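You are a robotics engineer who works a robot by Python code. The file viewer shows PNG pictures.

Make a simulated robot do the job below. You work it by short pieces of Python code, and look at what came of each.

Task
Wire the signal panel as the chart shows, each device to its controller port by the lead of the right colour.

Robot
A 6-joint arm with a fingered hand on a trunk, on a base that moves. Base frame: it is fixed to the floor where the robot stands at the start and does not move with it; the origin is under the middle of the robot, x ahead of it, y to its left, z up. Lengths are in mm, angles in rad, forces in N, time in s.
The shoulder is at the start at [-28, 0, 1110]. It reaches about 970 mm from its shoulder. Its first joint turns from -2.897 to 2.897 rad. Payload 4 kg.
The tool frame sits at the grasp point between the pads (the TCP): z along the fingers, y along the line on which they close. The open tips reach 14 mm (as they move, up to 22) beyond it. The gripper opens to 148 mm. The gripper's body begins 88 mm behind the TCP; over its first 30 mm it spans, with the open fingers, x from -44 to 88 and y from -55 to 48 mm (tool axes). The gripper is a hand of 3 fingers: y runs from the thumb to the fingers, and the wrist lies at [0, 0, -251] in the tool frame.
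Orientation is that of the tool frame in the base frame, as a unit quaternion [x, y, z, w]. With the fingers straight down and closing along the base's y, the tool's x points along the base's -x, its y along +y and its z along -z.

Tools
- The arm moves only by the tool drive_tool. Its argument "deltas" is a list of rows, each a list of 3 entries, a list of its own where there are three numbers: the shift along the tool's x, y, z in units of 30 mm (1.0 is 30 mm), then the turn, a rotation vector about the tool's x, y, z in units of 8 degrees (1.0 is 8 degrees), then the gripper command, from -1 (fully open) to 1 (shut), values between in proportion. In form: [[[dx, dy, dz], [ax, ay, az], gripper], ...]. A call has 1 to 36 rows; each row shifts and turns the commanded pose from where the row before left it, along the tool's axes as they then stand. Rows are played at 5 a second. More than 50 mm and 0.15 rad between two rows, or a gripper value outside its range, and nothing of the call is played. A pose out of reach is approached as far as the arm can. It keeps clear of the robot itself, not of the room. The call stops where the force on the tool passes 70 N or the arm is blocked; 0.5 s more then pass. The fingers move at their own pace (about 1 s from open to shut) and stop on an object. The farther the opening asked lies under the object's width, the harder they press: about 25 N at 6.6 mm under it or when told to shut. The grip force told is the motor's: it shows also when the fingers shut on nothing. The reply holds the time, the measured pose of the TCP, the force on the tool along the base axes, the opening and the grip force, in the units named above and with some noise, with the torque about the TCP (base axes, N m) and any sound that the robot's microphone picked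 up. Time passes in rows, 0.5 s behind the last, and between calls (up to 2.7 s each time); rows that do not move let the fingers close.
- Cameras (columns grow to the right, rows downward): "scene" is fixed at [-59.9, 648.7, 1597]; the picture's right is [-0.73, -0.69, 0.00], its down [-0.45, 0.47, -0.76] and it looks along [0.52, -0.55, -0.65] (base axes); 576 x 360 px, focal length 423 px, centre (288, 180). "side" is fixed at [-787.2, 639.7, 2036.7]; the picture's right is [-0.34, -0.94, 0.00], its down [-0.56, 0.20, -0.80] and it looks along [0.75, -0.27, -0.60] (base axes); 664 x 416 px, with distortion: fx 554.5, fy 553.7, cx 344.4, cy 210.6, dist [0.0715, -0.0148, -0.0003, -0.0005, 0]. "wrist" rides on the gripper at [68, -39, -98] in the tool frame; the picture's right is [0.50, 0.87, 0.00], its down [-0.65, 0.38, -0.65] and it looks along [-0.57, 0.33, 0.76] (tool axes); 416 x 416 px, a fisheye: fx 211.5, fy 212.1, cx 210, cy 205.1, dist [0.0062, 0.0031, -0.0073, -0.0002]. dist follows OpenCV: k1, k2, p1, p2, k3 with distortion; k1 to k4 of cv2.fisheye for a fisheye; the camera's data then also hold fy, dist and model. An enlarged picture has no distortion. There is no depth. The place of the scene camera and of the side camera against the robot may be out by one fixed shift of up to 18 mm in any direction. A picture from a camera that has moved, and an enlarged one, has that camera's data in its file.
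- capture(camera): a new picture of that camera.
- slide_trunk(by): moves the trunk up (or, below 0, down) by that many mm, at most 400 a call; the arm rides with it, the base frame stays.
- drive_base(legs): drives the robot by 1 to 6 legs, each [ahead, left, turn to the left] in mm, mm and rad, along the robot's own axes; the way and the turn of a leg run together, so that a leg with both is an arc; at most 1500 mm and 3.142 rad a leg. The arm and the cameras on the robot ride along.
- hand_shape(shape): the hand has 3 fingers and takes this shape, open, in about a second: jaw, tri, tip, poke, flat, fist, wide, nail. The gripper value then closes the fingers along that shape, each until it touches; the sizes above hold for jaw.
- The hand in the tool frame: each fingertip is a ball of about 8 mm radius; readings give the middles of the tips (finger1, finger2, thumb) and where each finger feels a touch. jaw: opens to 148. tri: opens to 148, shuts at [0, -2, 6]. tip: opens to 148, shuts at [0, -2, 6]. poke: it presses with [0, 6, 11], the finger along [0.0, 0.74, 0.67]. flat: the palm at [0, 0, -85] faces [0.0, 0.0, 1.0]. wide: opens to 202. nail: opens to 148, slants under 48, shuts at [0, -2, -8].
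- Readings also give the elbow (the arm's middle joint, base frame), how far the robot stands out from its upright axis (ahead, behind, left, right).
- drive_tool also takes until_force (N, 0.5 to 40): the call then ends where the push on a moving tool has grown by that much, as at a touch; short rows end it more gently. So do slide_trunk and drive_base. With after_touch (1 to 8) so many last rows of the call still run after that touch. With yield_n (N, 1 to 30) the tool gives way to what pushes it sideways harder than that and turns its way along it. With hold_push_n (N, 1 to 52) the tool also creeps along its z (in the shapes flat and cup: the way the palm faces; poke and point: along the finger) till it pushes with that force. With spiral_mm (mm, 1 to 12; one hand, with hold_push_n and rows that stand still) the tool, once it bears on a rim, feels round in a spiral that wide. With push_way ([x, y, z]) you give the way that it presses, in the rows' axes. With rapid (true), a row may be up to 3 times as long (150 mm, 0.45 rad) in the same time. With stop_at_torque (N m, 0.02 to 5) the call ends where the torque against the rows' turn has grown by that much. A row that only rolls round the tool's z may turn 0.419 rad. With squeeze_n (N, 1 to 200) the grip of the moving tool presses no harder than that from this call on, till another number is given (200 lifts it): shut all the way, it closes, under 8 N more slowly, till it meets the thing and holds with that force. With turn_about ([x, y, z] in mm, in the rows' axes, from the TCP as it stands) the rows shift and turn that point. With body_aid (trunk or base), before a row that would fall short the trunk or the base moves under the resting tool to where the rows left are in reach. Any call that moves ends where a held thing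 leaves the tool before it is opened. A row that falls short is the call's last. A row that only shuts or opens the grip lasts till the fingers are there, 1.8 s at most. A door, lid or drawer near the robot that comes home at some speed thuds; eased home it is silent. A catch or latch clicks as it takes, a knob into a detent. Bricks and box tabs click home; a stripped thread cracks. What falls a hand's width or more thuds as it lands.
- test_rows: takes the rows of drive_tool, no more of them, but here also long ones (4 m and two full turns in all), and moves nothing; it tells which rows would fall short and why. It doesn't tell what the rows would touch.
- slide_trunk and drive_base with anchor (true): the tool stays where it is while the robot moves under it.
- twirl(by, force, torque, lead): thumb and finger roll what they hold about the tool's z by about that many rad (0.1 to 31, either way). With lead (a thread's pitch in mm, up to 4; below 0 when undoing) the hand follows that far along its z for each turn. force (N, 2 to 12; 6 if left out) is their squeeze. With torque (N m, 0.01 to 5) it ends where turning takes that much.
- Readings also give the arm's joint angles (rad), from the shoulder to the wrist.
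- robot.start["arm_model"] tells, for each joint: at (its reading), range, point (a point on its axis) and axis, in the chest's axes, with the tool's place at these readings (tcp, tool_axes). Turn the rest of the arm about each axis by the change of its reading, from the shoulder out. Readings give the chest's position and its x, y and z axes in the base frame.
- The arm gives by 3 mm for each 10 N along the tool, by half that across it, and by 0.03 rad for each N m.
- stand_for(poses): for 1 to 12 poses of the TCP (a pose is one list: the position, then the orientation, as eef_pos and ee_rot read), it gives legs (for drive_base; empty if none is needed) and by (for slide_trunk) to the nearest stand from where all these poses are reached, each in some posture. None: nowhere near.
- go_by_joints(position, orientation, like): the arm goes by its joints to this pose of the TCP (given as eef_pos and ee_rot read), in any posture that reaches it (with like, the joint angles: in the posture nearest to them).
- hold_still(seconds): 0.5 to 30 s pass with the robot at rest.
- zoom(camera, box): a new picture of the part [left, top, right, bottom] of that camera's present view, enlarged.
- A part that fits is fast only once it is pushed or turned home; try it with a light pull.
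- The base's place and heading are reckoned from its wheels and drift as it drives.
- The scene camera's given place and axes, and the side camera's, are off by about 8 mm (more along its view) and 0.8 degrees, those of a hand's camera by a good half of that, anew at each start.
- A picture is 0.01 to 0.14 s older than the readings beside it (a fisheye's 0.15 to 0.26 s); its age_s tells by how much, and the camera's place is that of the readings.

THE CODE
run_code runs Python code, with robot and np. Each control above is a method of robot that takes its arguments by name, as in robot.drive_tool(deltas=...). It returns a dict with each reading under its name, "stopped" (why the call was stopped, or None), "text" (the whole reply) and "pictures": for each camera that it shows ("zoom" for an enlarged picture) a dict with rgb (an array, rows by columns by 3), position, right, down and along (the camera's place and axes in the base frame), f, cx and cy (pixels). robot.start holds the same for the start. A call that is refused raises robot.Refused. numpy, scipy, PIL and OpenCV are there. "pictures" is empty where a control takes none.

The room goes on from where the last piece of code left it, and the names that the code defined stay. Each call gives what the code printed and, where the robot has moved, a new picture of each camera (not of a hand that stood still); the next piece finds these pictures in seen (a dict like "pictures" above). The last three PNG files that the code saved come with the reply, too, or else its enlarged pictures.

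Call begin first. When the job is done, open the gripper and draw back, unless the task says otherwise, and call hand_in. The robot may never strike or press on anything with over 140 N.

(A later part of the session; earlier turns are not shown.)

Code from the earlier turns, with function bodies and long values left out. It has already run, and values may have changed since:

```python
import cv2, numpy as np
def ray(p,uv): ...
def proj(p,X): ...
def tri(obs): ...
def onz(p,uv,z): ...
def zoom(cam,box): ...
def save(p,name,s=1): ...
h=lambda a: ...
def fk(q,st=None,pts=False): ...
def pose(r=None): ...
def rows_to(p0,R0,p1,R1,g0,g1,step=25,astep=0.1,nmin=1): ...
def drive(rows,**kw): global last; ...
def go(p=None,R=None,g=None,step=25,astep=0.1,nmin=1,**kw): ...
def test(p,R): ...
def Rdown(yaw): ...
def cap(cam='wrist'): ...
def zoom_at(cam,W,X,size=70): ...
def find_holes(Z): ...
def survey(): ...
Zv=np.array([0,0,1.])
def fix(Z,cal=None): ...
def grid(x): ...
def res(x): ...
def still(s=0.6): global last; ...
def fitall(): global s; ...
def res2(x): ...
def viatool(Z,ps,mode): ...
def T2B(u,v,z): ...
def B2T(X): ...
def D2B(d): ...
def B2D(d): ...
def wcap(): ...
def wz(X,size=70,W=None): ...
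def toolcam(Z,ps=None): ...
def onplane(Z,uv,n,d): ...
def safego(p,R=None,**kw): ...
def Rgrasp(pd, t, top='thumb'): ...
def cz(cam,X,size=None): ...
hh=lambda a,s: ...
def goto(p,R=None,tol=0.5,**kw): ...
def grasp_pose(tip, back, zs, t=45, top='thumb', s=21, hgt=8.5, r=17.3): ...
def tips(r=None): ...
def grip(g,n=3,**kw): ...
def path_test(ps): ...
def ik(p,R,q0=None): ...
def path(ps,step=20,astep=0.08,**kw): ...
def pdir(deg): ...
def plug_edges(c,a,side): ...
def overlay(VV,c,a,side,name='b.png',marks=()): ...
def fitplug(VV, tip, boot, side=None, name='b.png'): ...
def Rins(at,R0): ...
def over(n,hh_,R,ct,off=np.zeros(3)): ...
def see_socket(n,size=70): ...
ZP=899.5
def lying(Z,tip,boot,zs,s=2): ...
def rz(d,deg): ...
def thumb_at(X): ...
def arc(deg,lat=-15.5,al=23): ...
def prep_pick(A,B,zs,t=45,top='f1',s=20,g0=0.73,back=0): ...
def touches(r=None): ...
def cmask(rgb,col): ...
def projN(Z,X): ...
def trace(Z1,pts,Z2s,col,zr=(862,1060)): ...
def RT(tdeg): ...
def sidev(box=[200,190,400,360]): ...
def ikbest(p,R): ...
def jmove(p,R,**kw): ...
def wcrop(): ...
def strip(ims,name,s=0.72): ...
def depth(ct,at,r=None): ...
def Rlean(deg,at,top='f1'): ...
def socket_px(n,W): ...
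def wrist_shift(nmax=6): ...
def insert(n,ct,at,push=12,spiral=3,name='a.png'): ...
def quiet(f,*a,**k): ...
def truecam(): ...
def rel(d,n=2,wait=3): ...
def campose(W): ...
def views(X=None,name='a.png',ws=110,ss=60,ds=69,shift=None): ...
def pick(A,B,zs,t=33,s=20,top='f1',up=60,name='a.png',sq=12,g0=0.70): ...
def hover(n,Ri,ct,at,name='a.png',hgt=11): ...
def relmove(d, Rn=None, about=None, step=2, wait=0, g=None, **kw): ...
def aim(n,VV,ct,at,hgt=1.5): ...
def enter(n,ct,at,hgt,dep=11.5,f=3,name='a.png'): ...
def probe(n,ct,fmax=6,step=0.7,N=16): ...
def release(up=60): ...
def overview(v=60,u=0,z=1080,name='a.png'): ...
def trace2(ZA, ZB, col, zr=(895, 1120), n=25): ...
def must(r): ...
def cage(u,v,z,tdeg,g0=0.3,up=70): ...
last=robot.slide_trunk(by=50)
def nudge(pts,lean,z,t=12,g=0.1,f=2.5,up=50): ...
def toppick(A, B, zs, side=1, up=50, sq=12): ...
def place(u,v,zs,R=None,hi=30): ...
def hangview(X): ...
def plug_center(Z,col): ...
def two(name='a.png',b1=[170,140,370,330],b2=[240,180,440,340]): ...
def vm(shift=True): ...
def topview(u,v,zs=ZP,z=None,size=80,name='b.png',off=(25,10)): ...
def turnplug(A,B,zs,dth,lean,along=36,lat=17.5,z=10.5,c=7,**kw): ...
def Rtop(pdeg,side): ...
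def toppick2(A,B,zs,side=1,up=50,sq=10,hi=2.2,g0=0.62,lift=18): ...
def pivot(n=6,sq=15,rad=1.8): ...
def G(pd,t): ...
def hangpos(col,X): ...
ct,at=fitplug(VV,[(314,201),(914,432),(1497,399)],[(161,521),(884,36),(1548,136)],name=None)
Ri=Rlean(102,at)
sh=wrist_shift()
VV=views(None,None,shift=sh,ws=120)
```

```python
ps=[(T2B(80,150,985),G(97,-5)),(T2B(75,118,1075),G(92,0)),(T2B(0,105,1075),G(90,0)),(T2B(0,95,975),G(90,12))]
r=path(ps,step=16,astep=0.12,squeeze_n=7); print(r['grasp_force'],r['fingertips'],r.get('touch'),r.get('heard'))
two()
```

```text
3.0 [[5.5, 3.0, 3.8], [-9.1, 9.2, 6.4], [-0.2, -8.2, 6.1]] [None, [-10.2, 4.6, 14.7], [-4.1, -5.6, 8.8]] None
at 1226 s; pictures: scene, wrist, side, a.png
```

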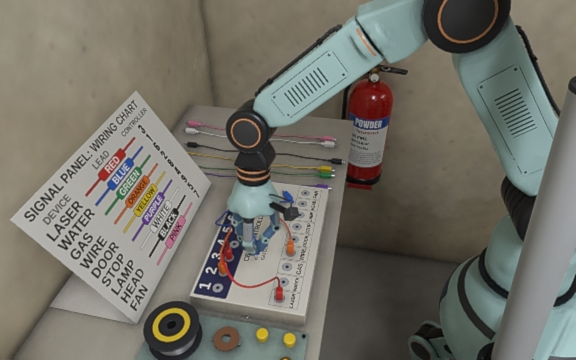

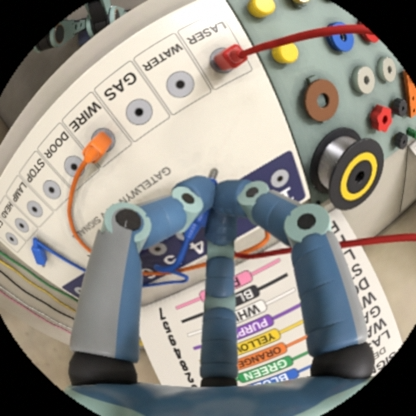

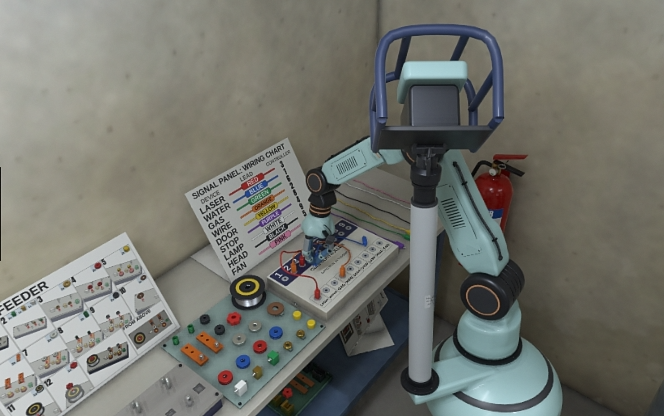

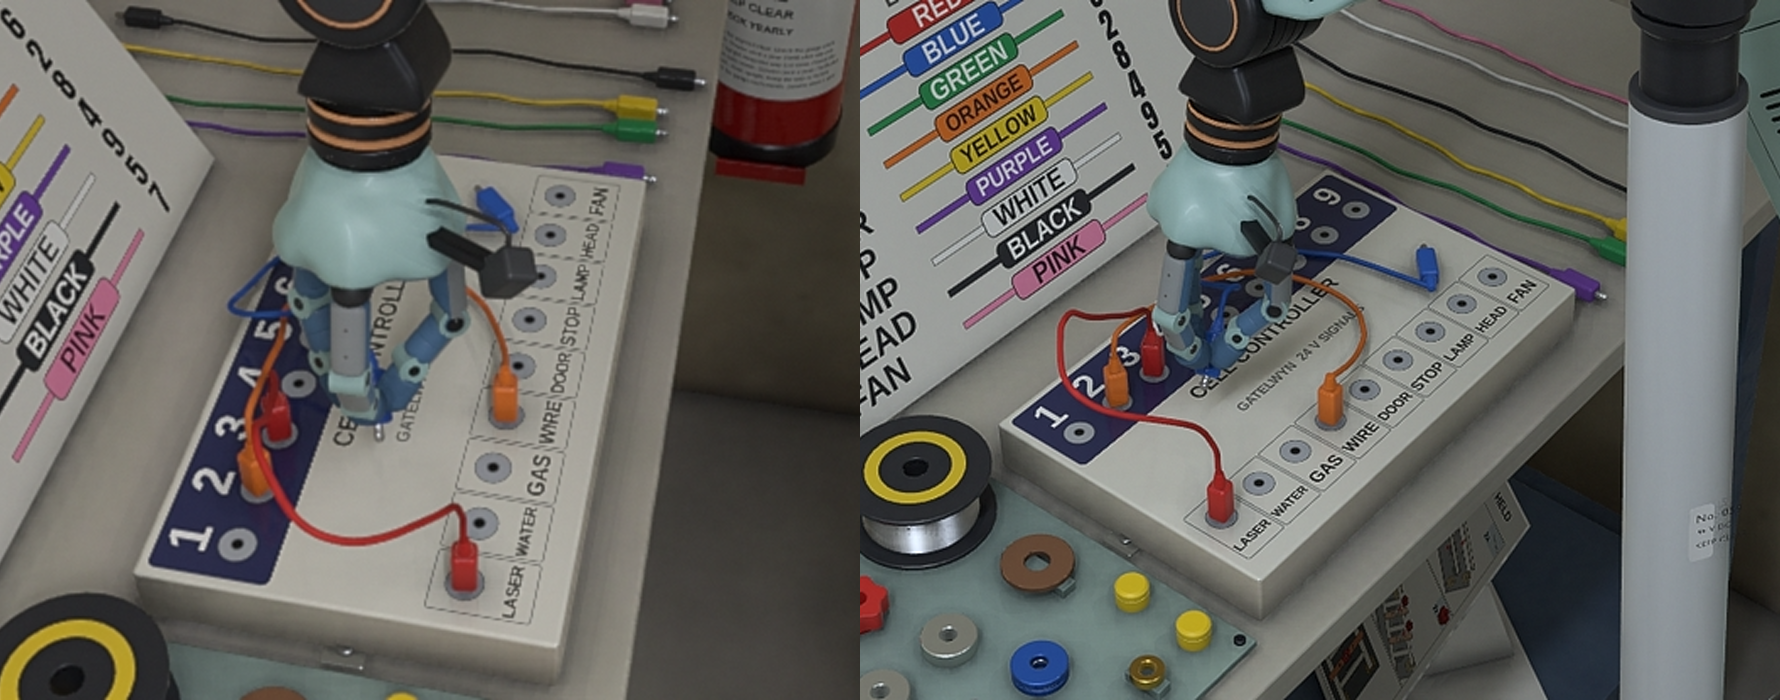

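```python
r=path([(T2B(-8,115,940),G(90,20))],step=10); print(r['grasp_force'],r.get('touch'),r.get('heard'))
r=relmove(-Zv*16,step=2,until_force=1.5); print(B2T(r['eef_pos']),r['grasp_force'],r.get('touch'),r.get('heard'))
a=cap()['rgb']
r=drive([[[0,0,0],[0,0,0],0.6]]*4); print(r.get('heard'))
r=relmove(Zv*40,step=6,until_force=3)
save(a,'b.png',2); two()
```

```text
3.5 [None, [-9.5, 4.2, 15.4], [-4.3, -5.2, 8.3]] None
STOPPED: stopped in row 5: the force on the tool changed by as much as was asked; the commanded pose now lies on the row's line, as far along as the tool got
[ -7.18 113.08 934.2 ] 4.1 [None, [-10.2, 4.7, 15.0], [-3.1, -5.9, 9.0]] None
None
at 1232 s; pictures: scene, wrist, side, b.png, a.png
```

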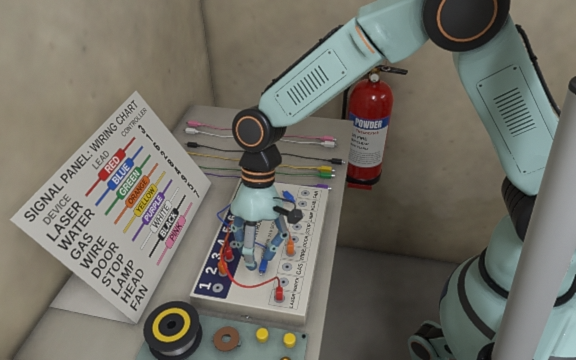

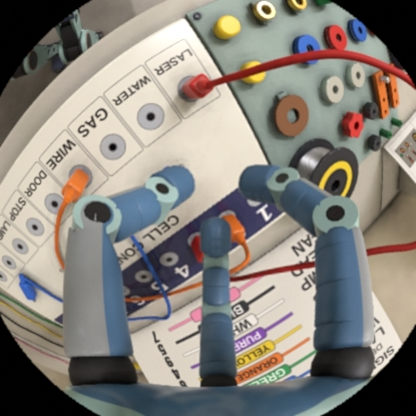

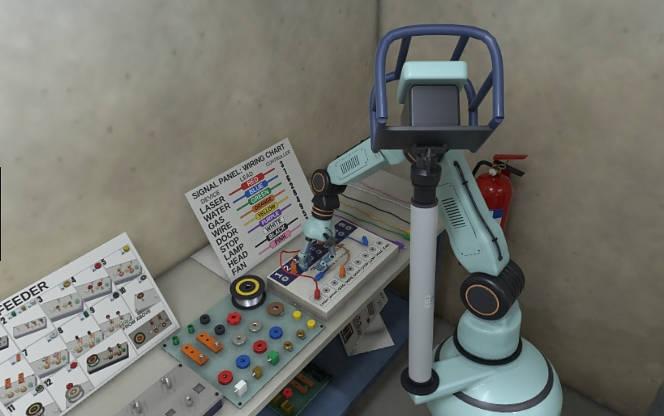

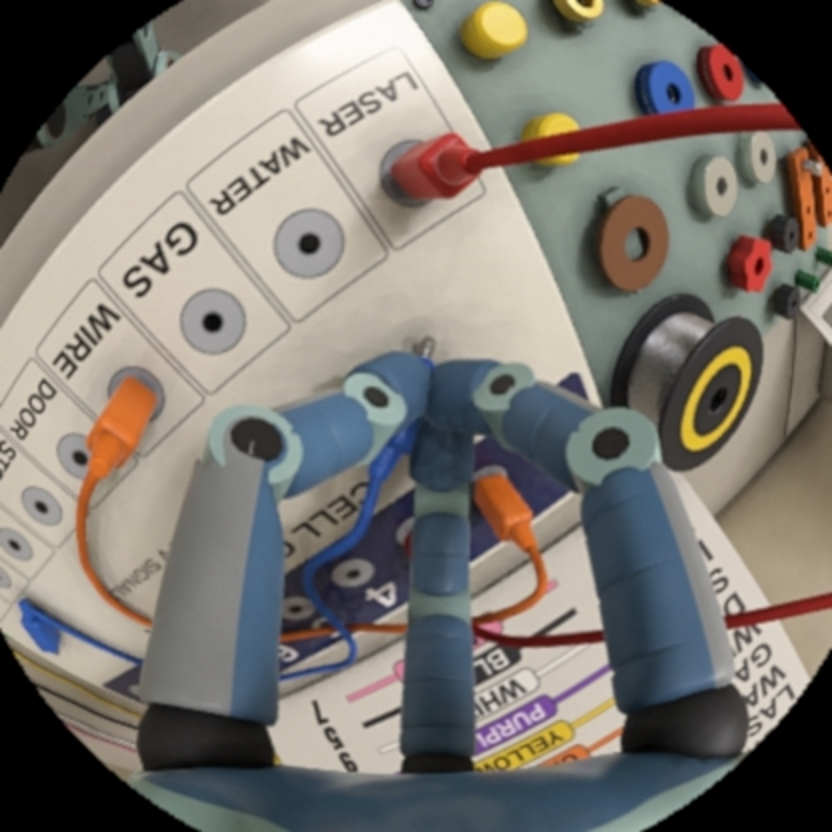

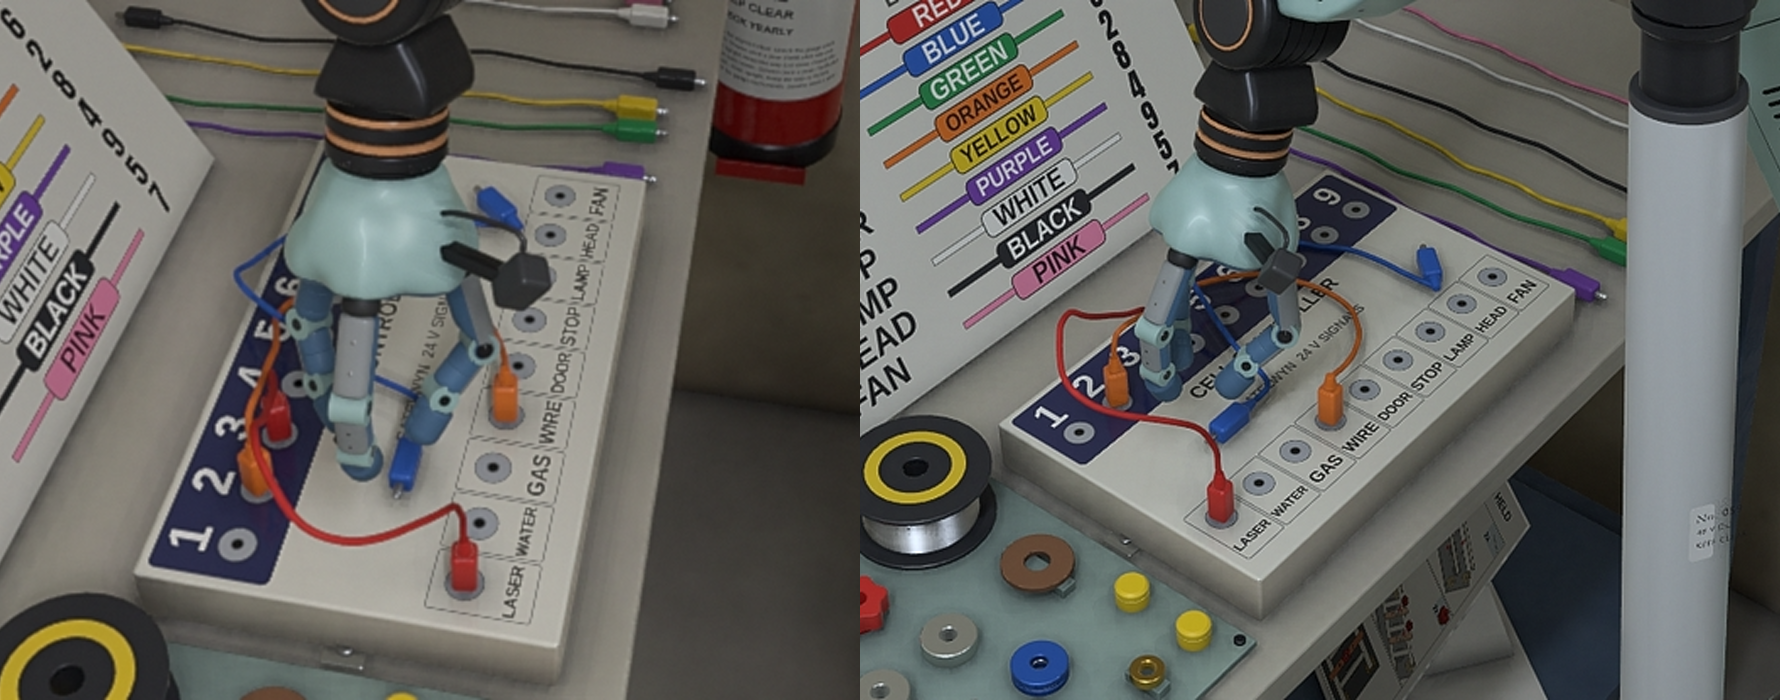

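```python
must(path([(T2B(-5,85,1050),G(95,0))],step=8,until_force=3))
Z=topview(-15,100,ZP,z=1055,size=90,off=(10,-35))
two()
```

```text
at 1239 s; pictures: scene, wrist, side, b.png, a.png
```

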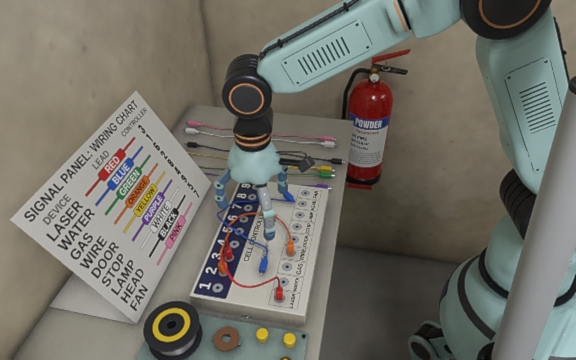

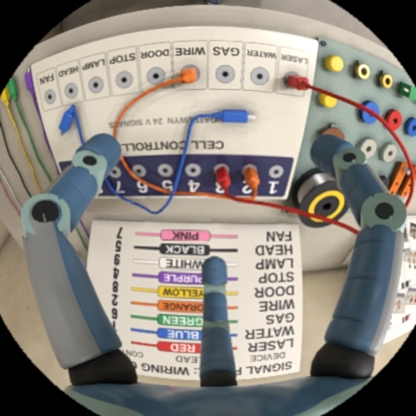

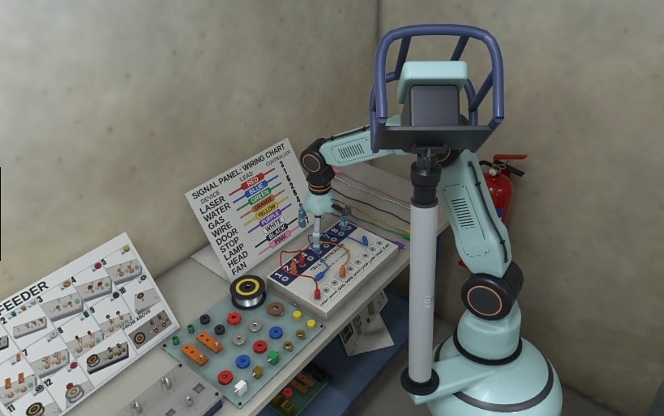

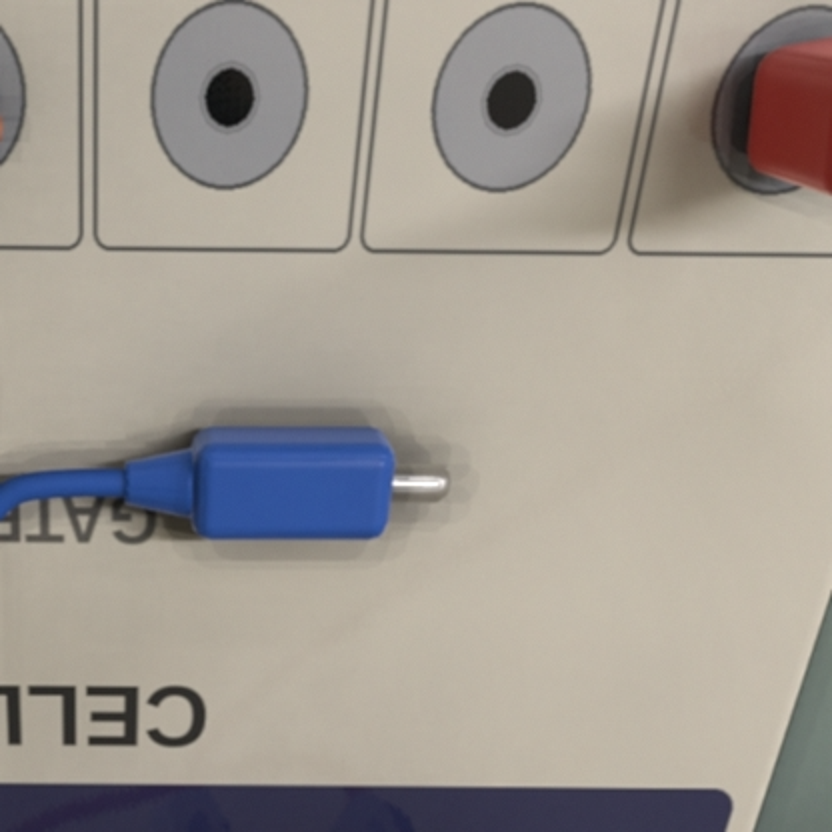

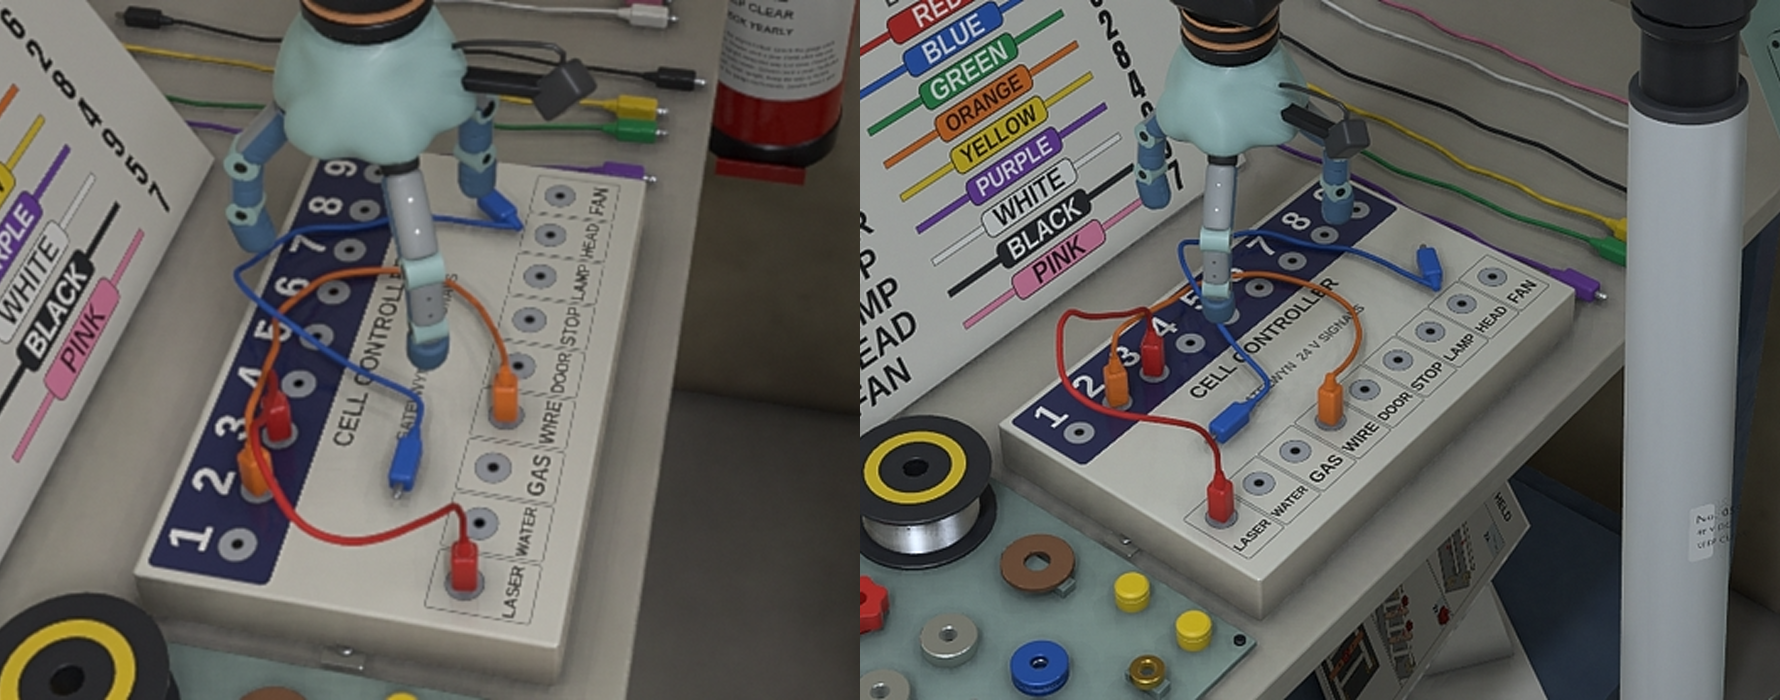

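```python
A,B=lying(Z,(448,484),(126,480),ZP)
pick(A,B,ZP,t=33,s=20,sq=11,up=70)
two('b.png')
```

```text
tip [-14.83 110.79 906.3 ] boot [-15.04  61.72 906.3 ] len 49.1 dir 89.8
ik [-0.42  0.51  0.    1.89  0.71  0.85 -1.21] 0.0
STOPPED: stopped in row 6: the force on the tool changed by as much as was asked; the commanded pose now lies on the row's line, as far along as the tool got
down [36.44 20.87 19.81] [] [0.6, 0.9, 0.7]
pinch 4.1 [None, np.float64(18.4), np.float64(17.0)]
held 10.8 [[3.5, 1.0, 4.2], [-5.7, 8.9, 4.7], [0.1, -9.0, 6.8]] [None, [-3.4, 3.9, 9.6], [-1.3, -7.2, 10.1]]
at 1253 s; pictures: scene, wrist, side, a.png, b.png
```

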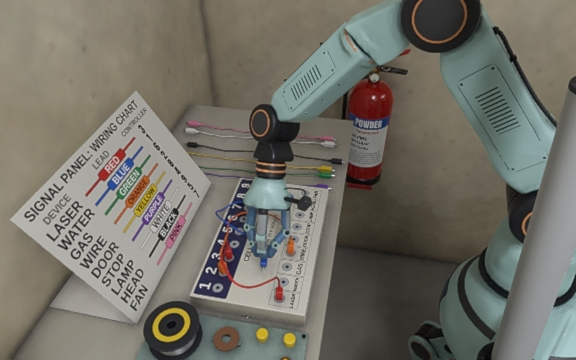

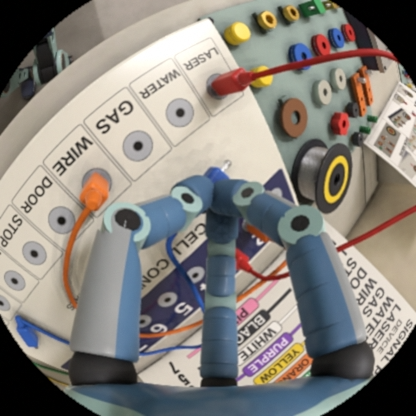

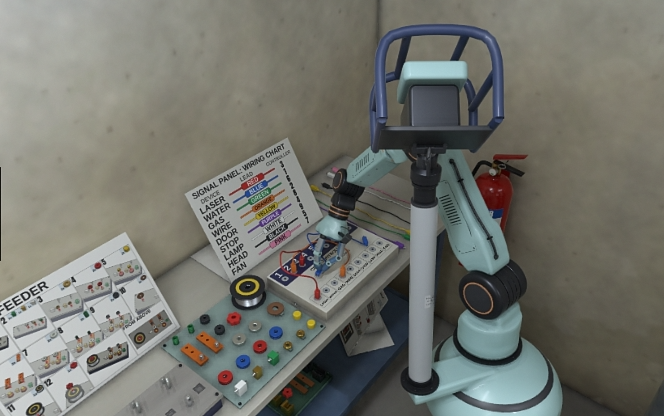

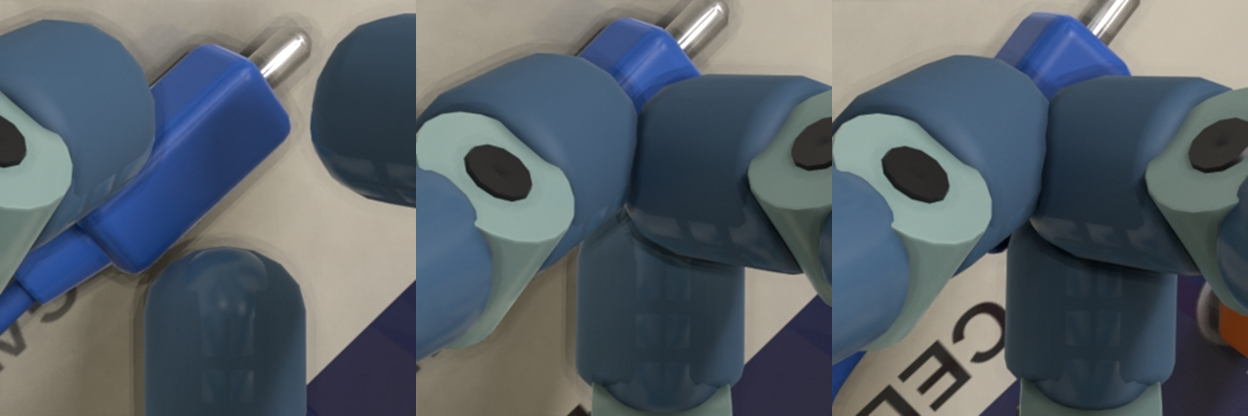

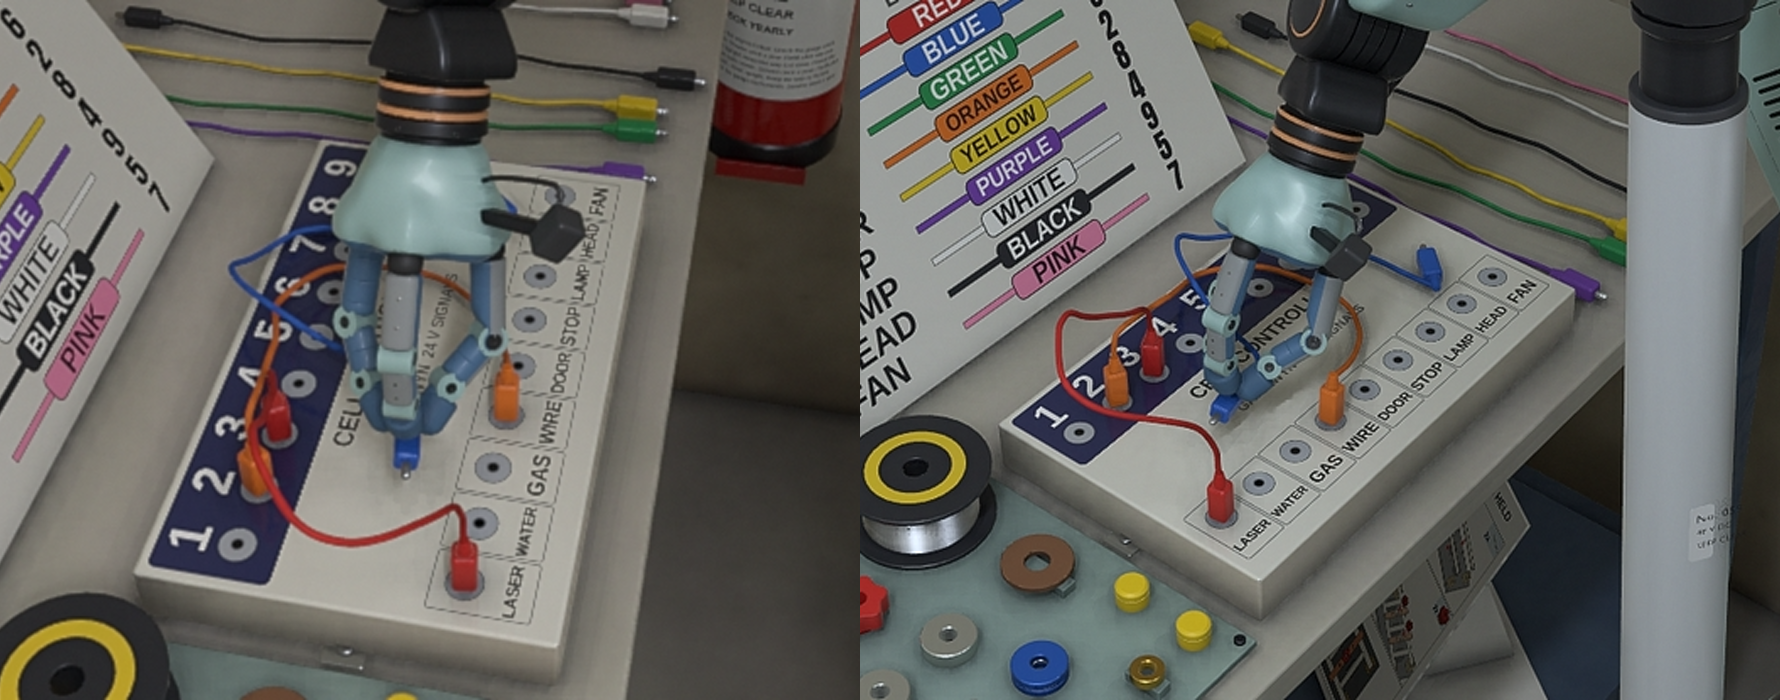

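```python
r=relmove(D2B([17,-2,0]),step=5)
r=relmove(-Zv*22,step=2,until_force=1.5); print(tips()[:,2]-ZP,touches())
r=drive([[[0,0,0],[0,0,0],0.6]]*4); print(r.get('heard'))
r=relmove(Zv*60,step=8,until_force=3)
must(path([(T2B(-5,70,1050),G(95,0))],step=12))
Z=topview(2,85,ZP,z=1055,size=90,off=(0,-20))
def pick(A,B,zs,t=33,s=20,top='f1',up=60,name='a.png',sq=11,g0=0.70,hmax=12.2):
    p,R=grasp_pose(A,B,zs,t=t,top=top,s=s,hgt=9,r=18.5); print('ik',*ikbest(p,R))
    drive([[[0,0,0],[0,0,0],0.55]]*3+[[[0,0,0],[0,0,0],g0]]*3)
    jmove(p+Zv*up,R,astep=0.12); must(safego(p+Zv*18,R,step=10,until_force=4)); still(0.5)
    r=go(p-Zv*3,R,step=2,until_force=2.2); hs=tips()[:,2]-zs; print('down',hs,touches(),r['wrist_force'])
    a=wcrop()
    if hs[1:].mean()>hmax:
        save(a,name,2); raise Exception('stopped too high')
    r=drive([[[0,0,0],[0,0,0],1.0]]*5,squeeze_n=4); print('pinch',r['grasp_force'],[None if x is None else round(x[2]-zs,1) for x in touches()])
    b=wcrop()
    p0,R0=pose(); r=drive(rows_to(p0,R0,p0+Zv*6,R0,1,1,step=2),squeeze_n=6)
    p0,R0=pose(); r=drive(rows_to(p0,R0,p0+Zv*16,R0,1,1,step=4)+[[[0,0,0],[0,0,0],1.0]]*4,squeeze_n=sq)
    print('held',r['grasp_force'],r['fingertips'],r.get('touch'))
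    c=wcrop(); strip([a,b,c],name,1.0)
```

```text
[28.79 26.11 22.35] [None, array([  8.2,  86.8, 919.3]), array([ -2.7,  85.1, 918.9])]
None
at 1266 s; pictures: scene, wrist, side, b.png
```

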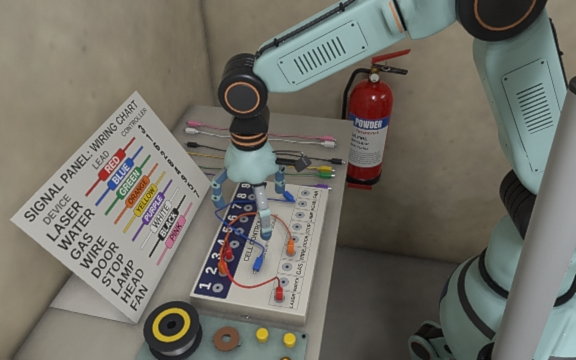

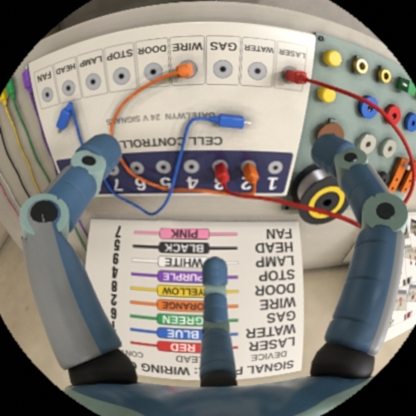

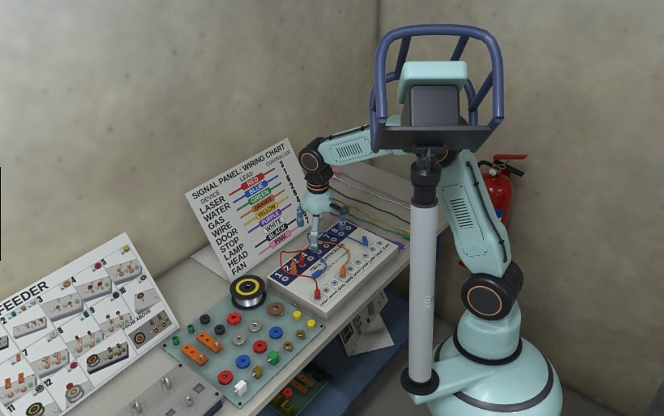

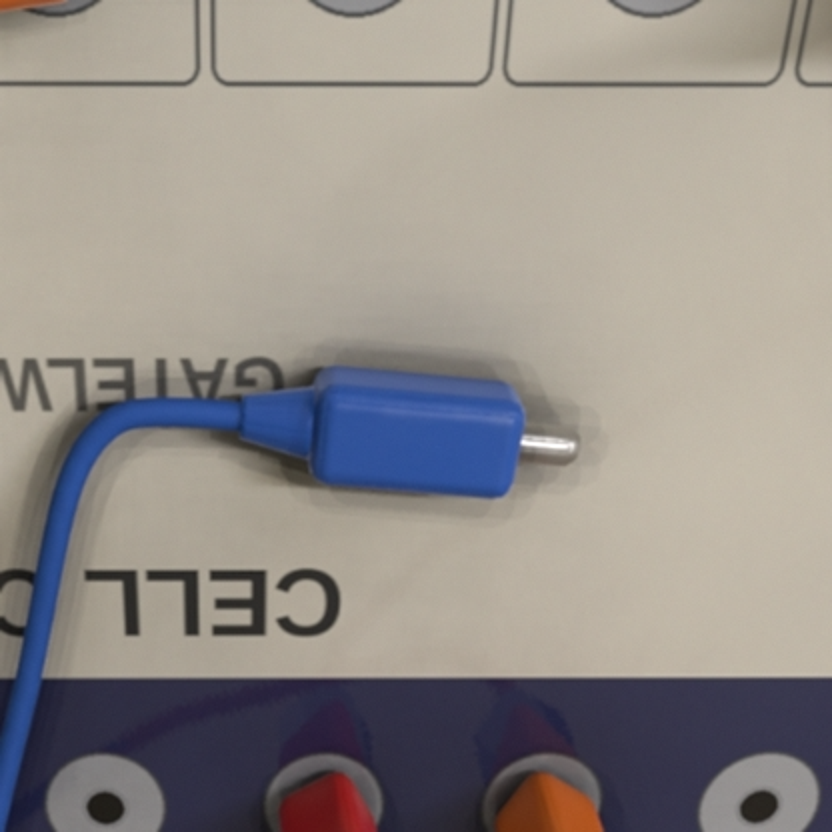

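```python
A,B=lying(Z,(579,450),(242,416),ZP)
pick(A,B,ZP,t=31,s=20,sq=11,up=70,g0=0.71)
two('b.png')
```

```text
tip [ -0.74 111.25 906.3 ] boot [ -5.28  62.3  906.3 ] len 49.2 dir 84.7
ik [-0.44  0.5   0.    1.89  0.71  0.78 -1.12] 0.0
STOPPED: stopped in row 11: the force on the tool changed by as much as was asked; the commanded pose now lies on the row's line, as far along as the tool got
down [24.3  10.1  11.04] [None, None, array([-19. ,  83.9, 899.4])] [0.6, -0.2, 0.6]
pinch 3.0 [np.float64(14.3), np.float64(11.6), np.float64(11.6)]
held 7.9 [[8.7, 4.4, 5.8], [-11.8, 8.3, 5.9], [-0.1, -14.5, 5.4]] [[6.7, 4.3, 14.8], [-9.6, 2.2, 6.9], [-3.0, -9.1, 4.9]]
at 1281 s; pictures: scene, wrist, side, a.png, b.png
```

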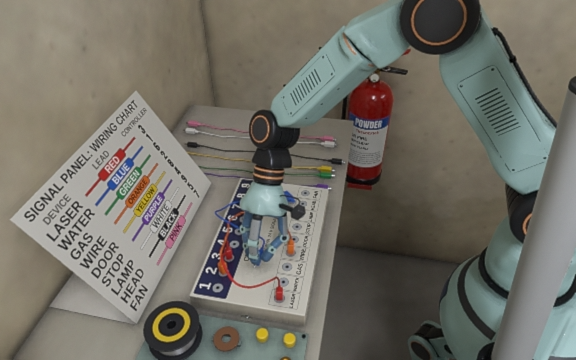

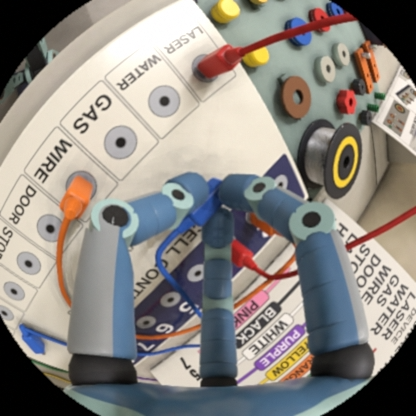

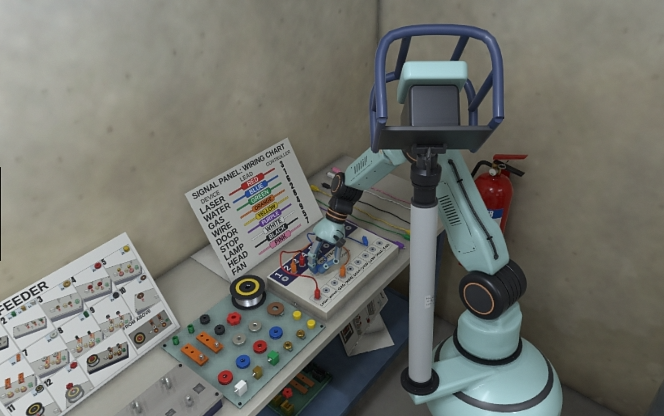

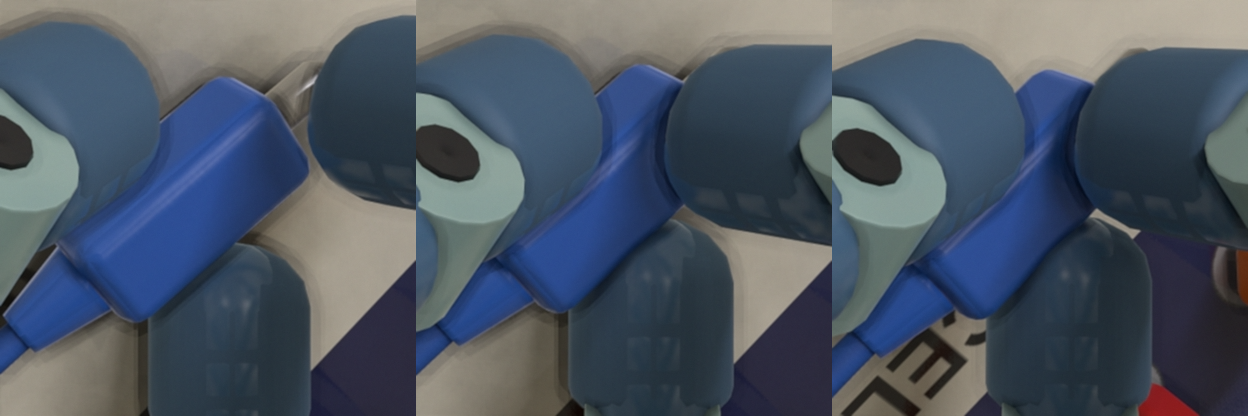

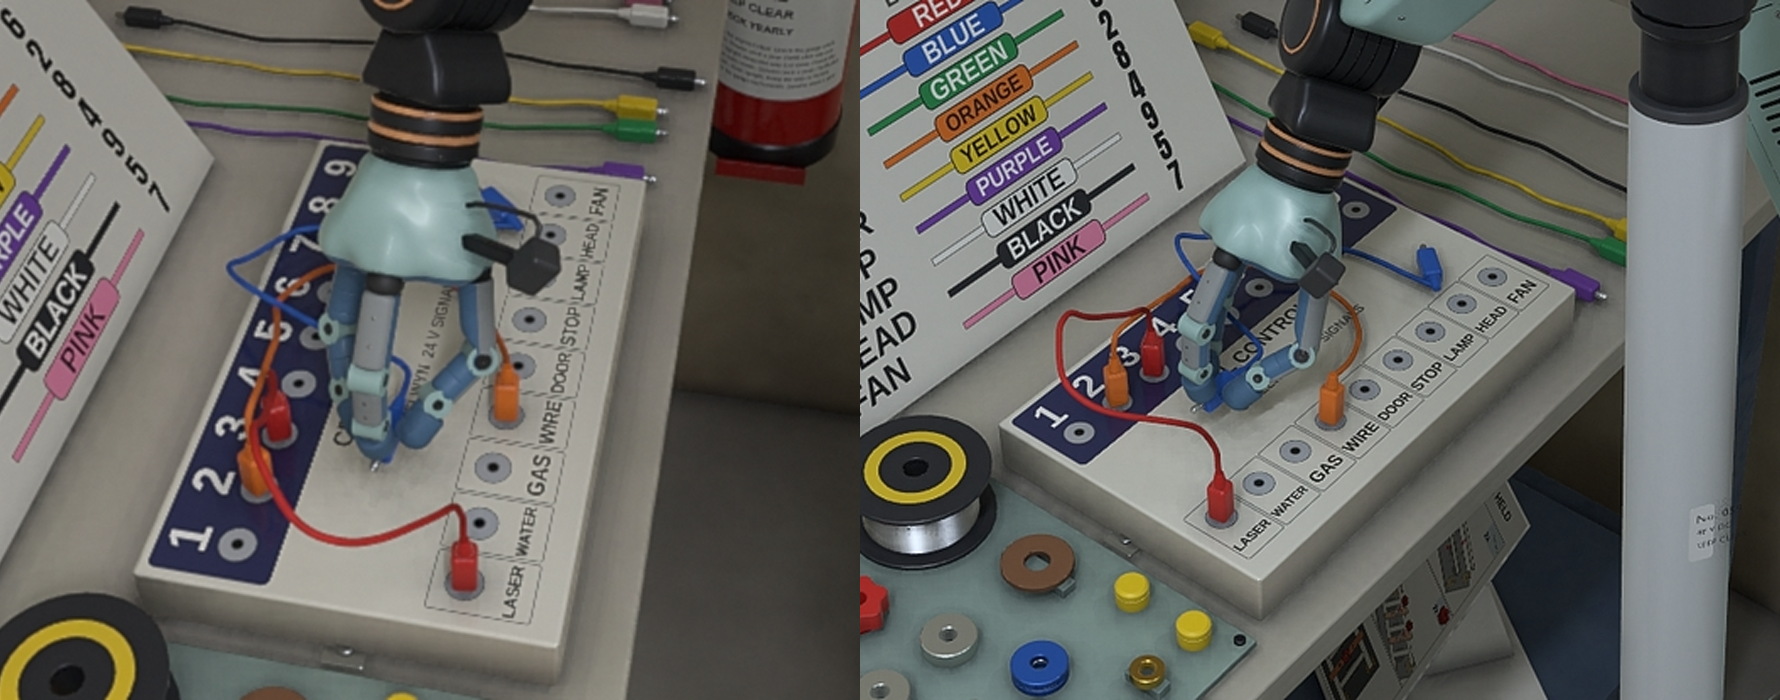

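```python
ct,at=np.array([2,2,29.5]),np.array([0.47,0.26,0.84]); at/=np.linalg.norm(at)
for dg in (125,135,145): Ri=Rlean(dg,at); print(dg,ikbest(over('WATER',-5,Ri,ct),Ri))
r=must(path([(T2B(-15,90,960),G(100,15)),(T2B(-45,95,975),G(130,0))],step=8,until_force=3))
pivot(6,14,rad=2.6)
VV=vm()
```

```text
125 (array([-1.13,  0.43,  0.  ,  2.17, -1.11,  0.8 ,  0.36]), np.float64(0.0))
135 (array([-1.12,  0.39,  0.  ,  2.26, -1.27,  0.72,  0.34]), np.float64(0.0))
145 (array([-1.09,  0.35,  0.  ,  2.33, -1.44,  0.63,  0.33]), np.float64(0.0))
1.0 w 12.0 F 10.3 tips [[8.6, 4.8, 5.5], [-10.8, 7.9, 6.3], [-0.8, -13.8, 5.2]] touch [[7.1, 4.8, 14.0], [-8.9, 2.6, 5.7], [-3.2, -10.4, 4.9]] wf [-0.1, 0.06, -0.49]
1.0 w 12.2 F 10.2 tips [[8.6, 4.8, 5.5], [-11.1, 7.2, 6.4], [0.4, -15.3, 6.2]] touch [[6.5, 3.6, 13.7], [-8.9, 3.1, 5.9], [-3.7, -9.8, 6.6]] wf [-0.09, -0.08, -0.13]
1.0 w 11.7 F 9.9 tips [[8.8, 3.8, 5.1], [-11.7, 8.5, 6.8], [-0.2, -13.4, 4.5]] touch [[6.1, 4.6, 13.5], [-8.8, 3.2, 5.7], [-3.0, -9.8, 5.4]] wf [0.09, -0.05, -0.26]
1.0 w 12.3 F 10.3 tips [[8.0, 4.1, 4.6], [-11.9, 7.8, 5.7], [-0.9, -13.8, 6.1]] touch [[5.2, 3.1, 14.1], [-9.3, 2.8, 6.0], [-3.5, -10.3, 6.3]] wf [0.1, 0.19, -0.11]
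1.0 w 11.1 F 9.7 tips [[3.1, 2.4, 0.7], [-11.5, 8.9, 6.1], [-0.1, -13.6, 5.3]] touch [[0.4, 1.4, 10.3], [-9.1, 3.1, 6.6], [-3.0, -9.4, 5.4]] wf [-0.32, 0.04, -0.25]
1.0 w 10.5 F 10.3 tips [[1.5, 1.1, 1.1], [-10.5, 7.7, 6.5], [-0.1, -14.2, 5.6]] touch [[-0.3, -0.9, 9.9], [-9.2, 3.0, 5.8], [-3.3, -9.9, 6.0]] wf [-0.26, 0.03, -0.22]
wrist shift [-1.84  1.52  0.39] ['GAS', 'WATER', 'DOOR', 'STOP', '1', '7'] res 0.32
marks [[[317, 203], [124, 509]], [[913, 431], [795, 52]], [[1500, 400], [1491, 116]]]
at 1299 s; pictures: scene, wrist, side, b.png, a.png
```

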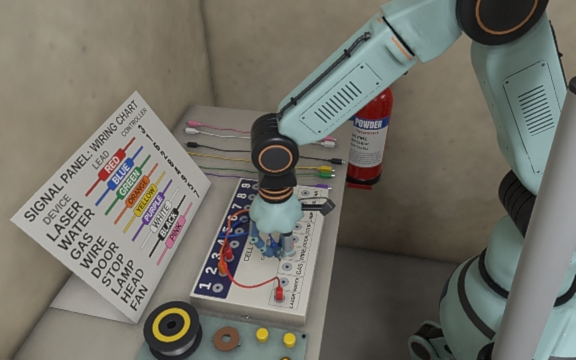

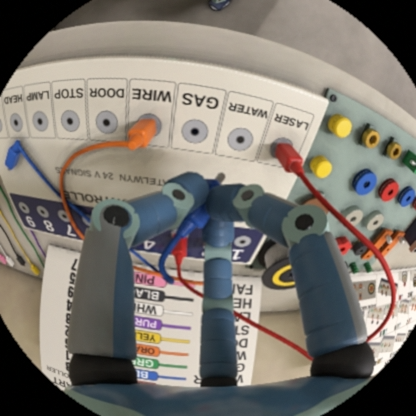

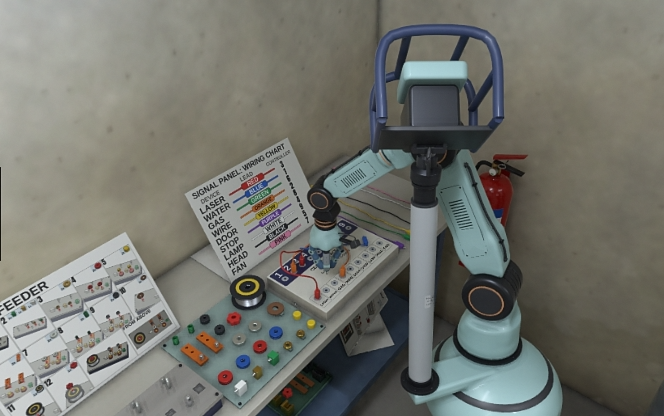

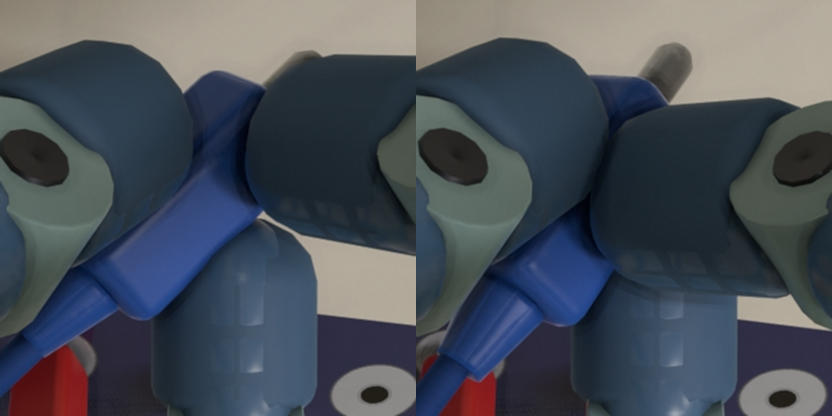

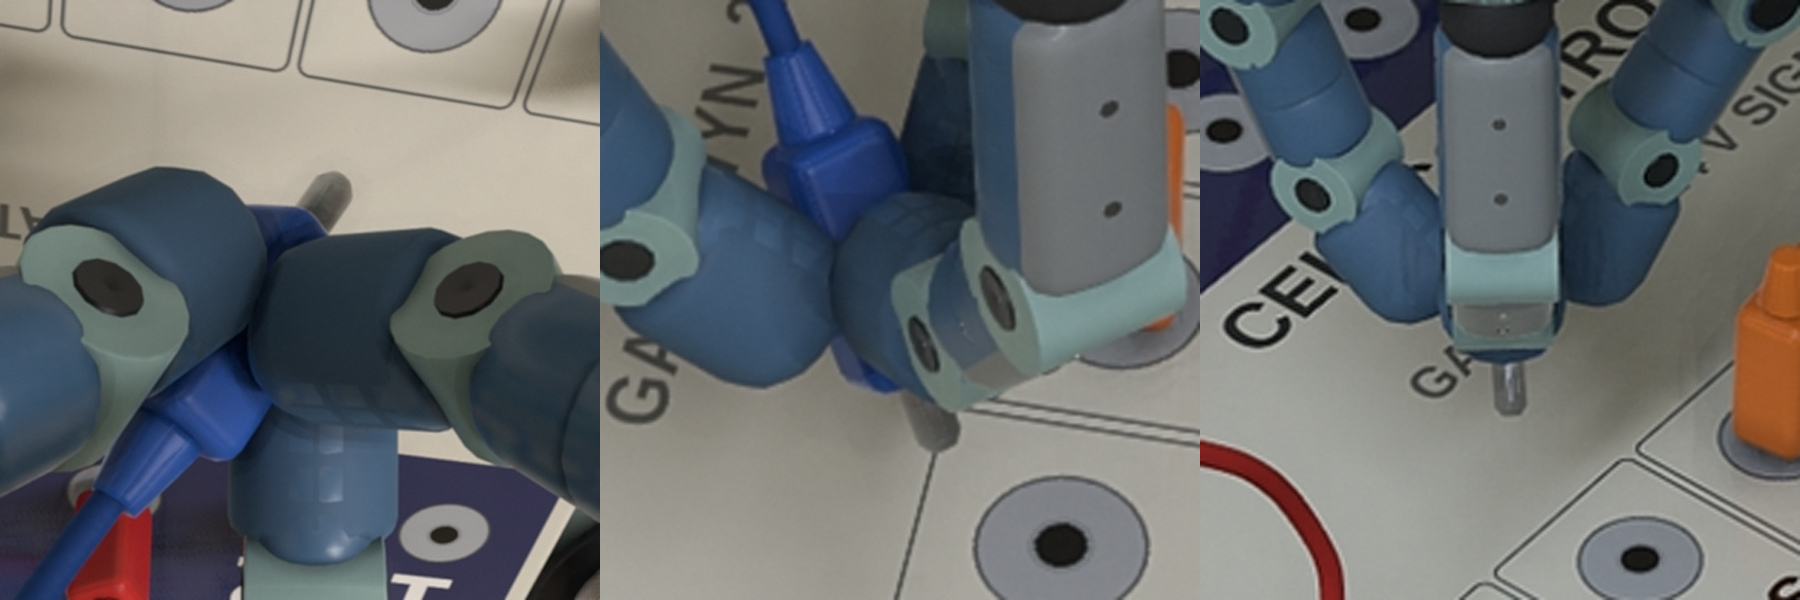

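```python
ct,at=fitplug(VV,[(333,190),(937,430),(1510,401)],[(118,502),(789,52)],name=None)
depth(ct,at)
Ri=Rlean(138,at)
r=must(path([(over('WATER',45,Ri,ct,D2B([0,-5,0])),Ri),(over('WATER',25,Ri,ct),Ri)],step=6,until_force=3))
VV=hover('WATER',Ri,ct,at)
```

```text
tip(tool) [ 5.53  2.   27.68] axis(tool) [0.57 0.27 0.78] alpha 38.9 | tip(table) [-53.4   98.36 945.81] axis [-0.44  0.45 -0.78] res 0.61
contacts (along from front face, above axis): [(10.4, 6.1), (17.6, 4.4), (17.6, 2.7)]
wrist shift [-1.91  1.75 -1.15] ['WATER', 'GAS', 'DOOR', 'STOP', '4'] res 0.27
grip 9.7 [[-4.0, 2.1, 8.3], [-7.6, 4.9, 6.1], [-1.5, -9.1, 6.5]] tip-socket [-3.25 -0.37 13.47] axis [-0. -0. -1.]
marks [[[329, 201], [134, 485]], [[870, 355], [865, 98]], [[1499, 350], [1494, 142]]]
at 1304 s; pictures: scene, wrist, side, a.png
```

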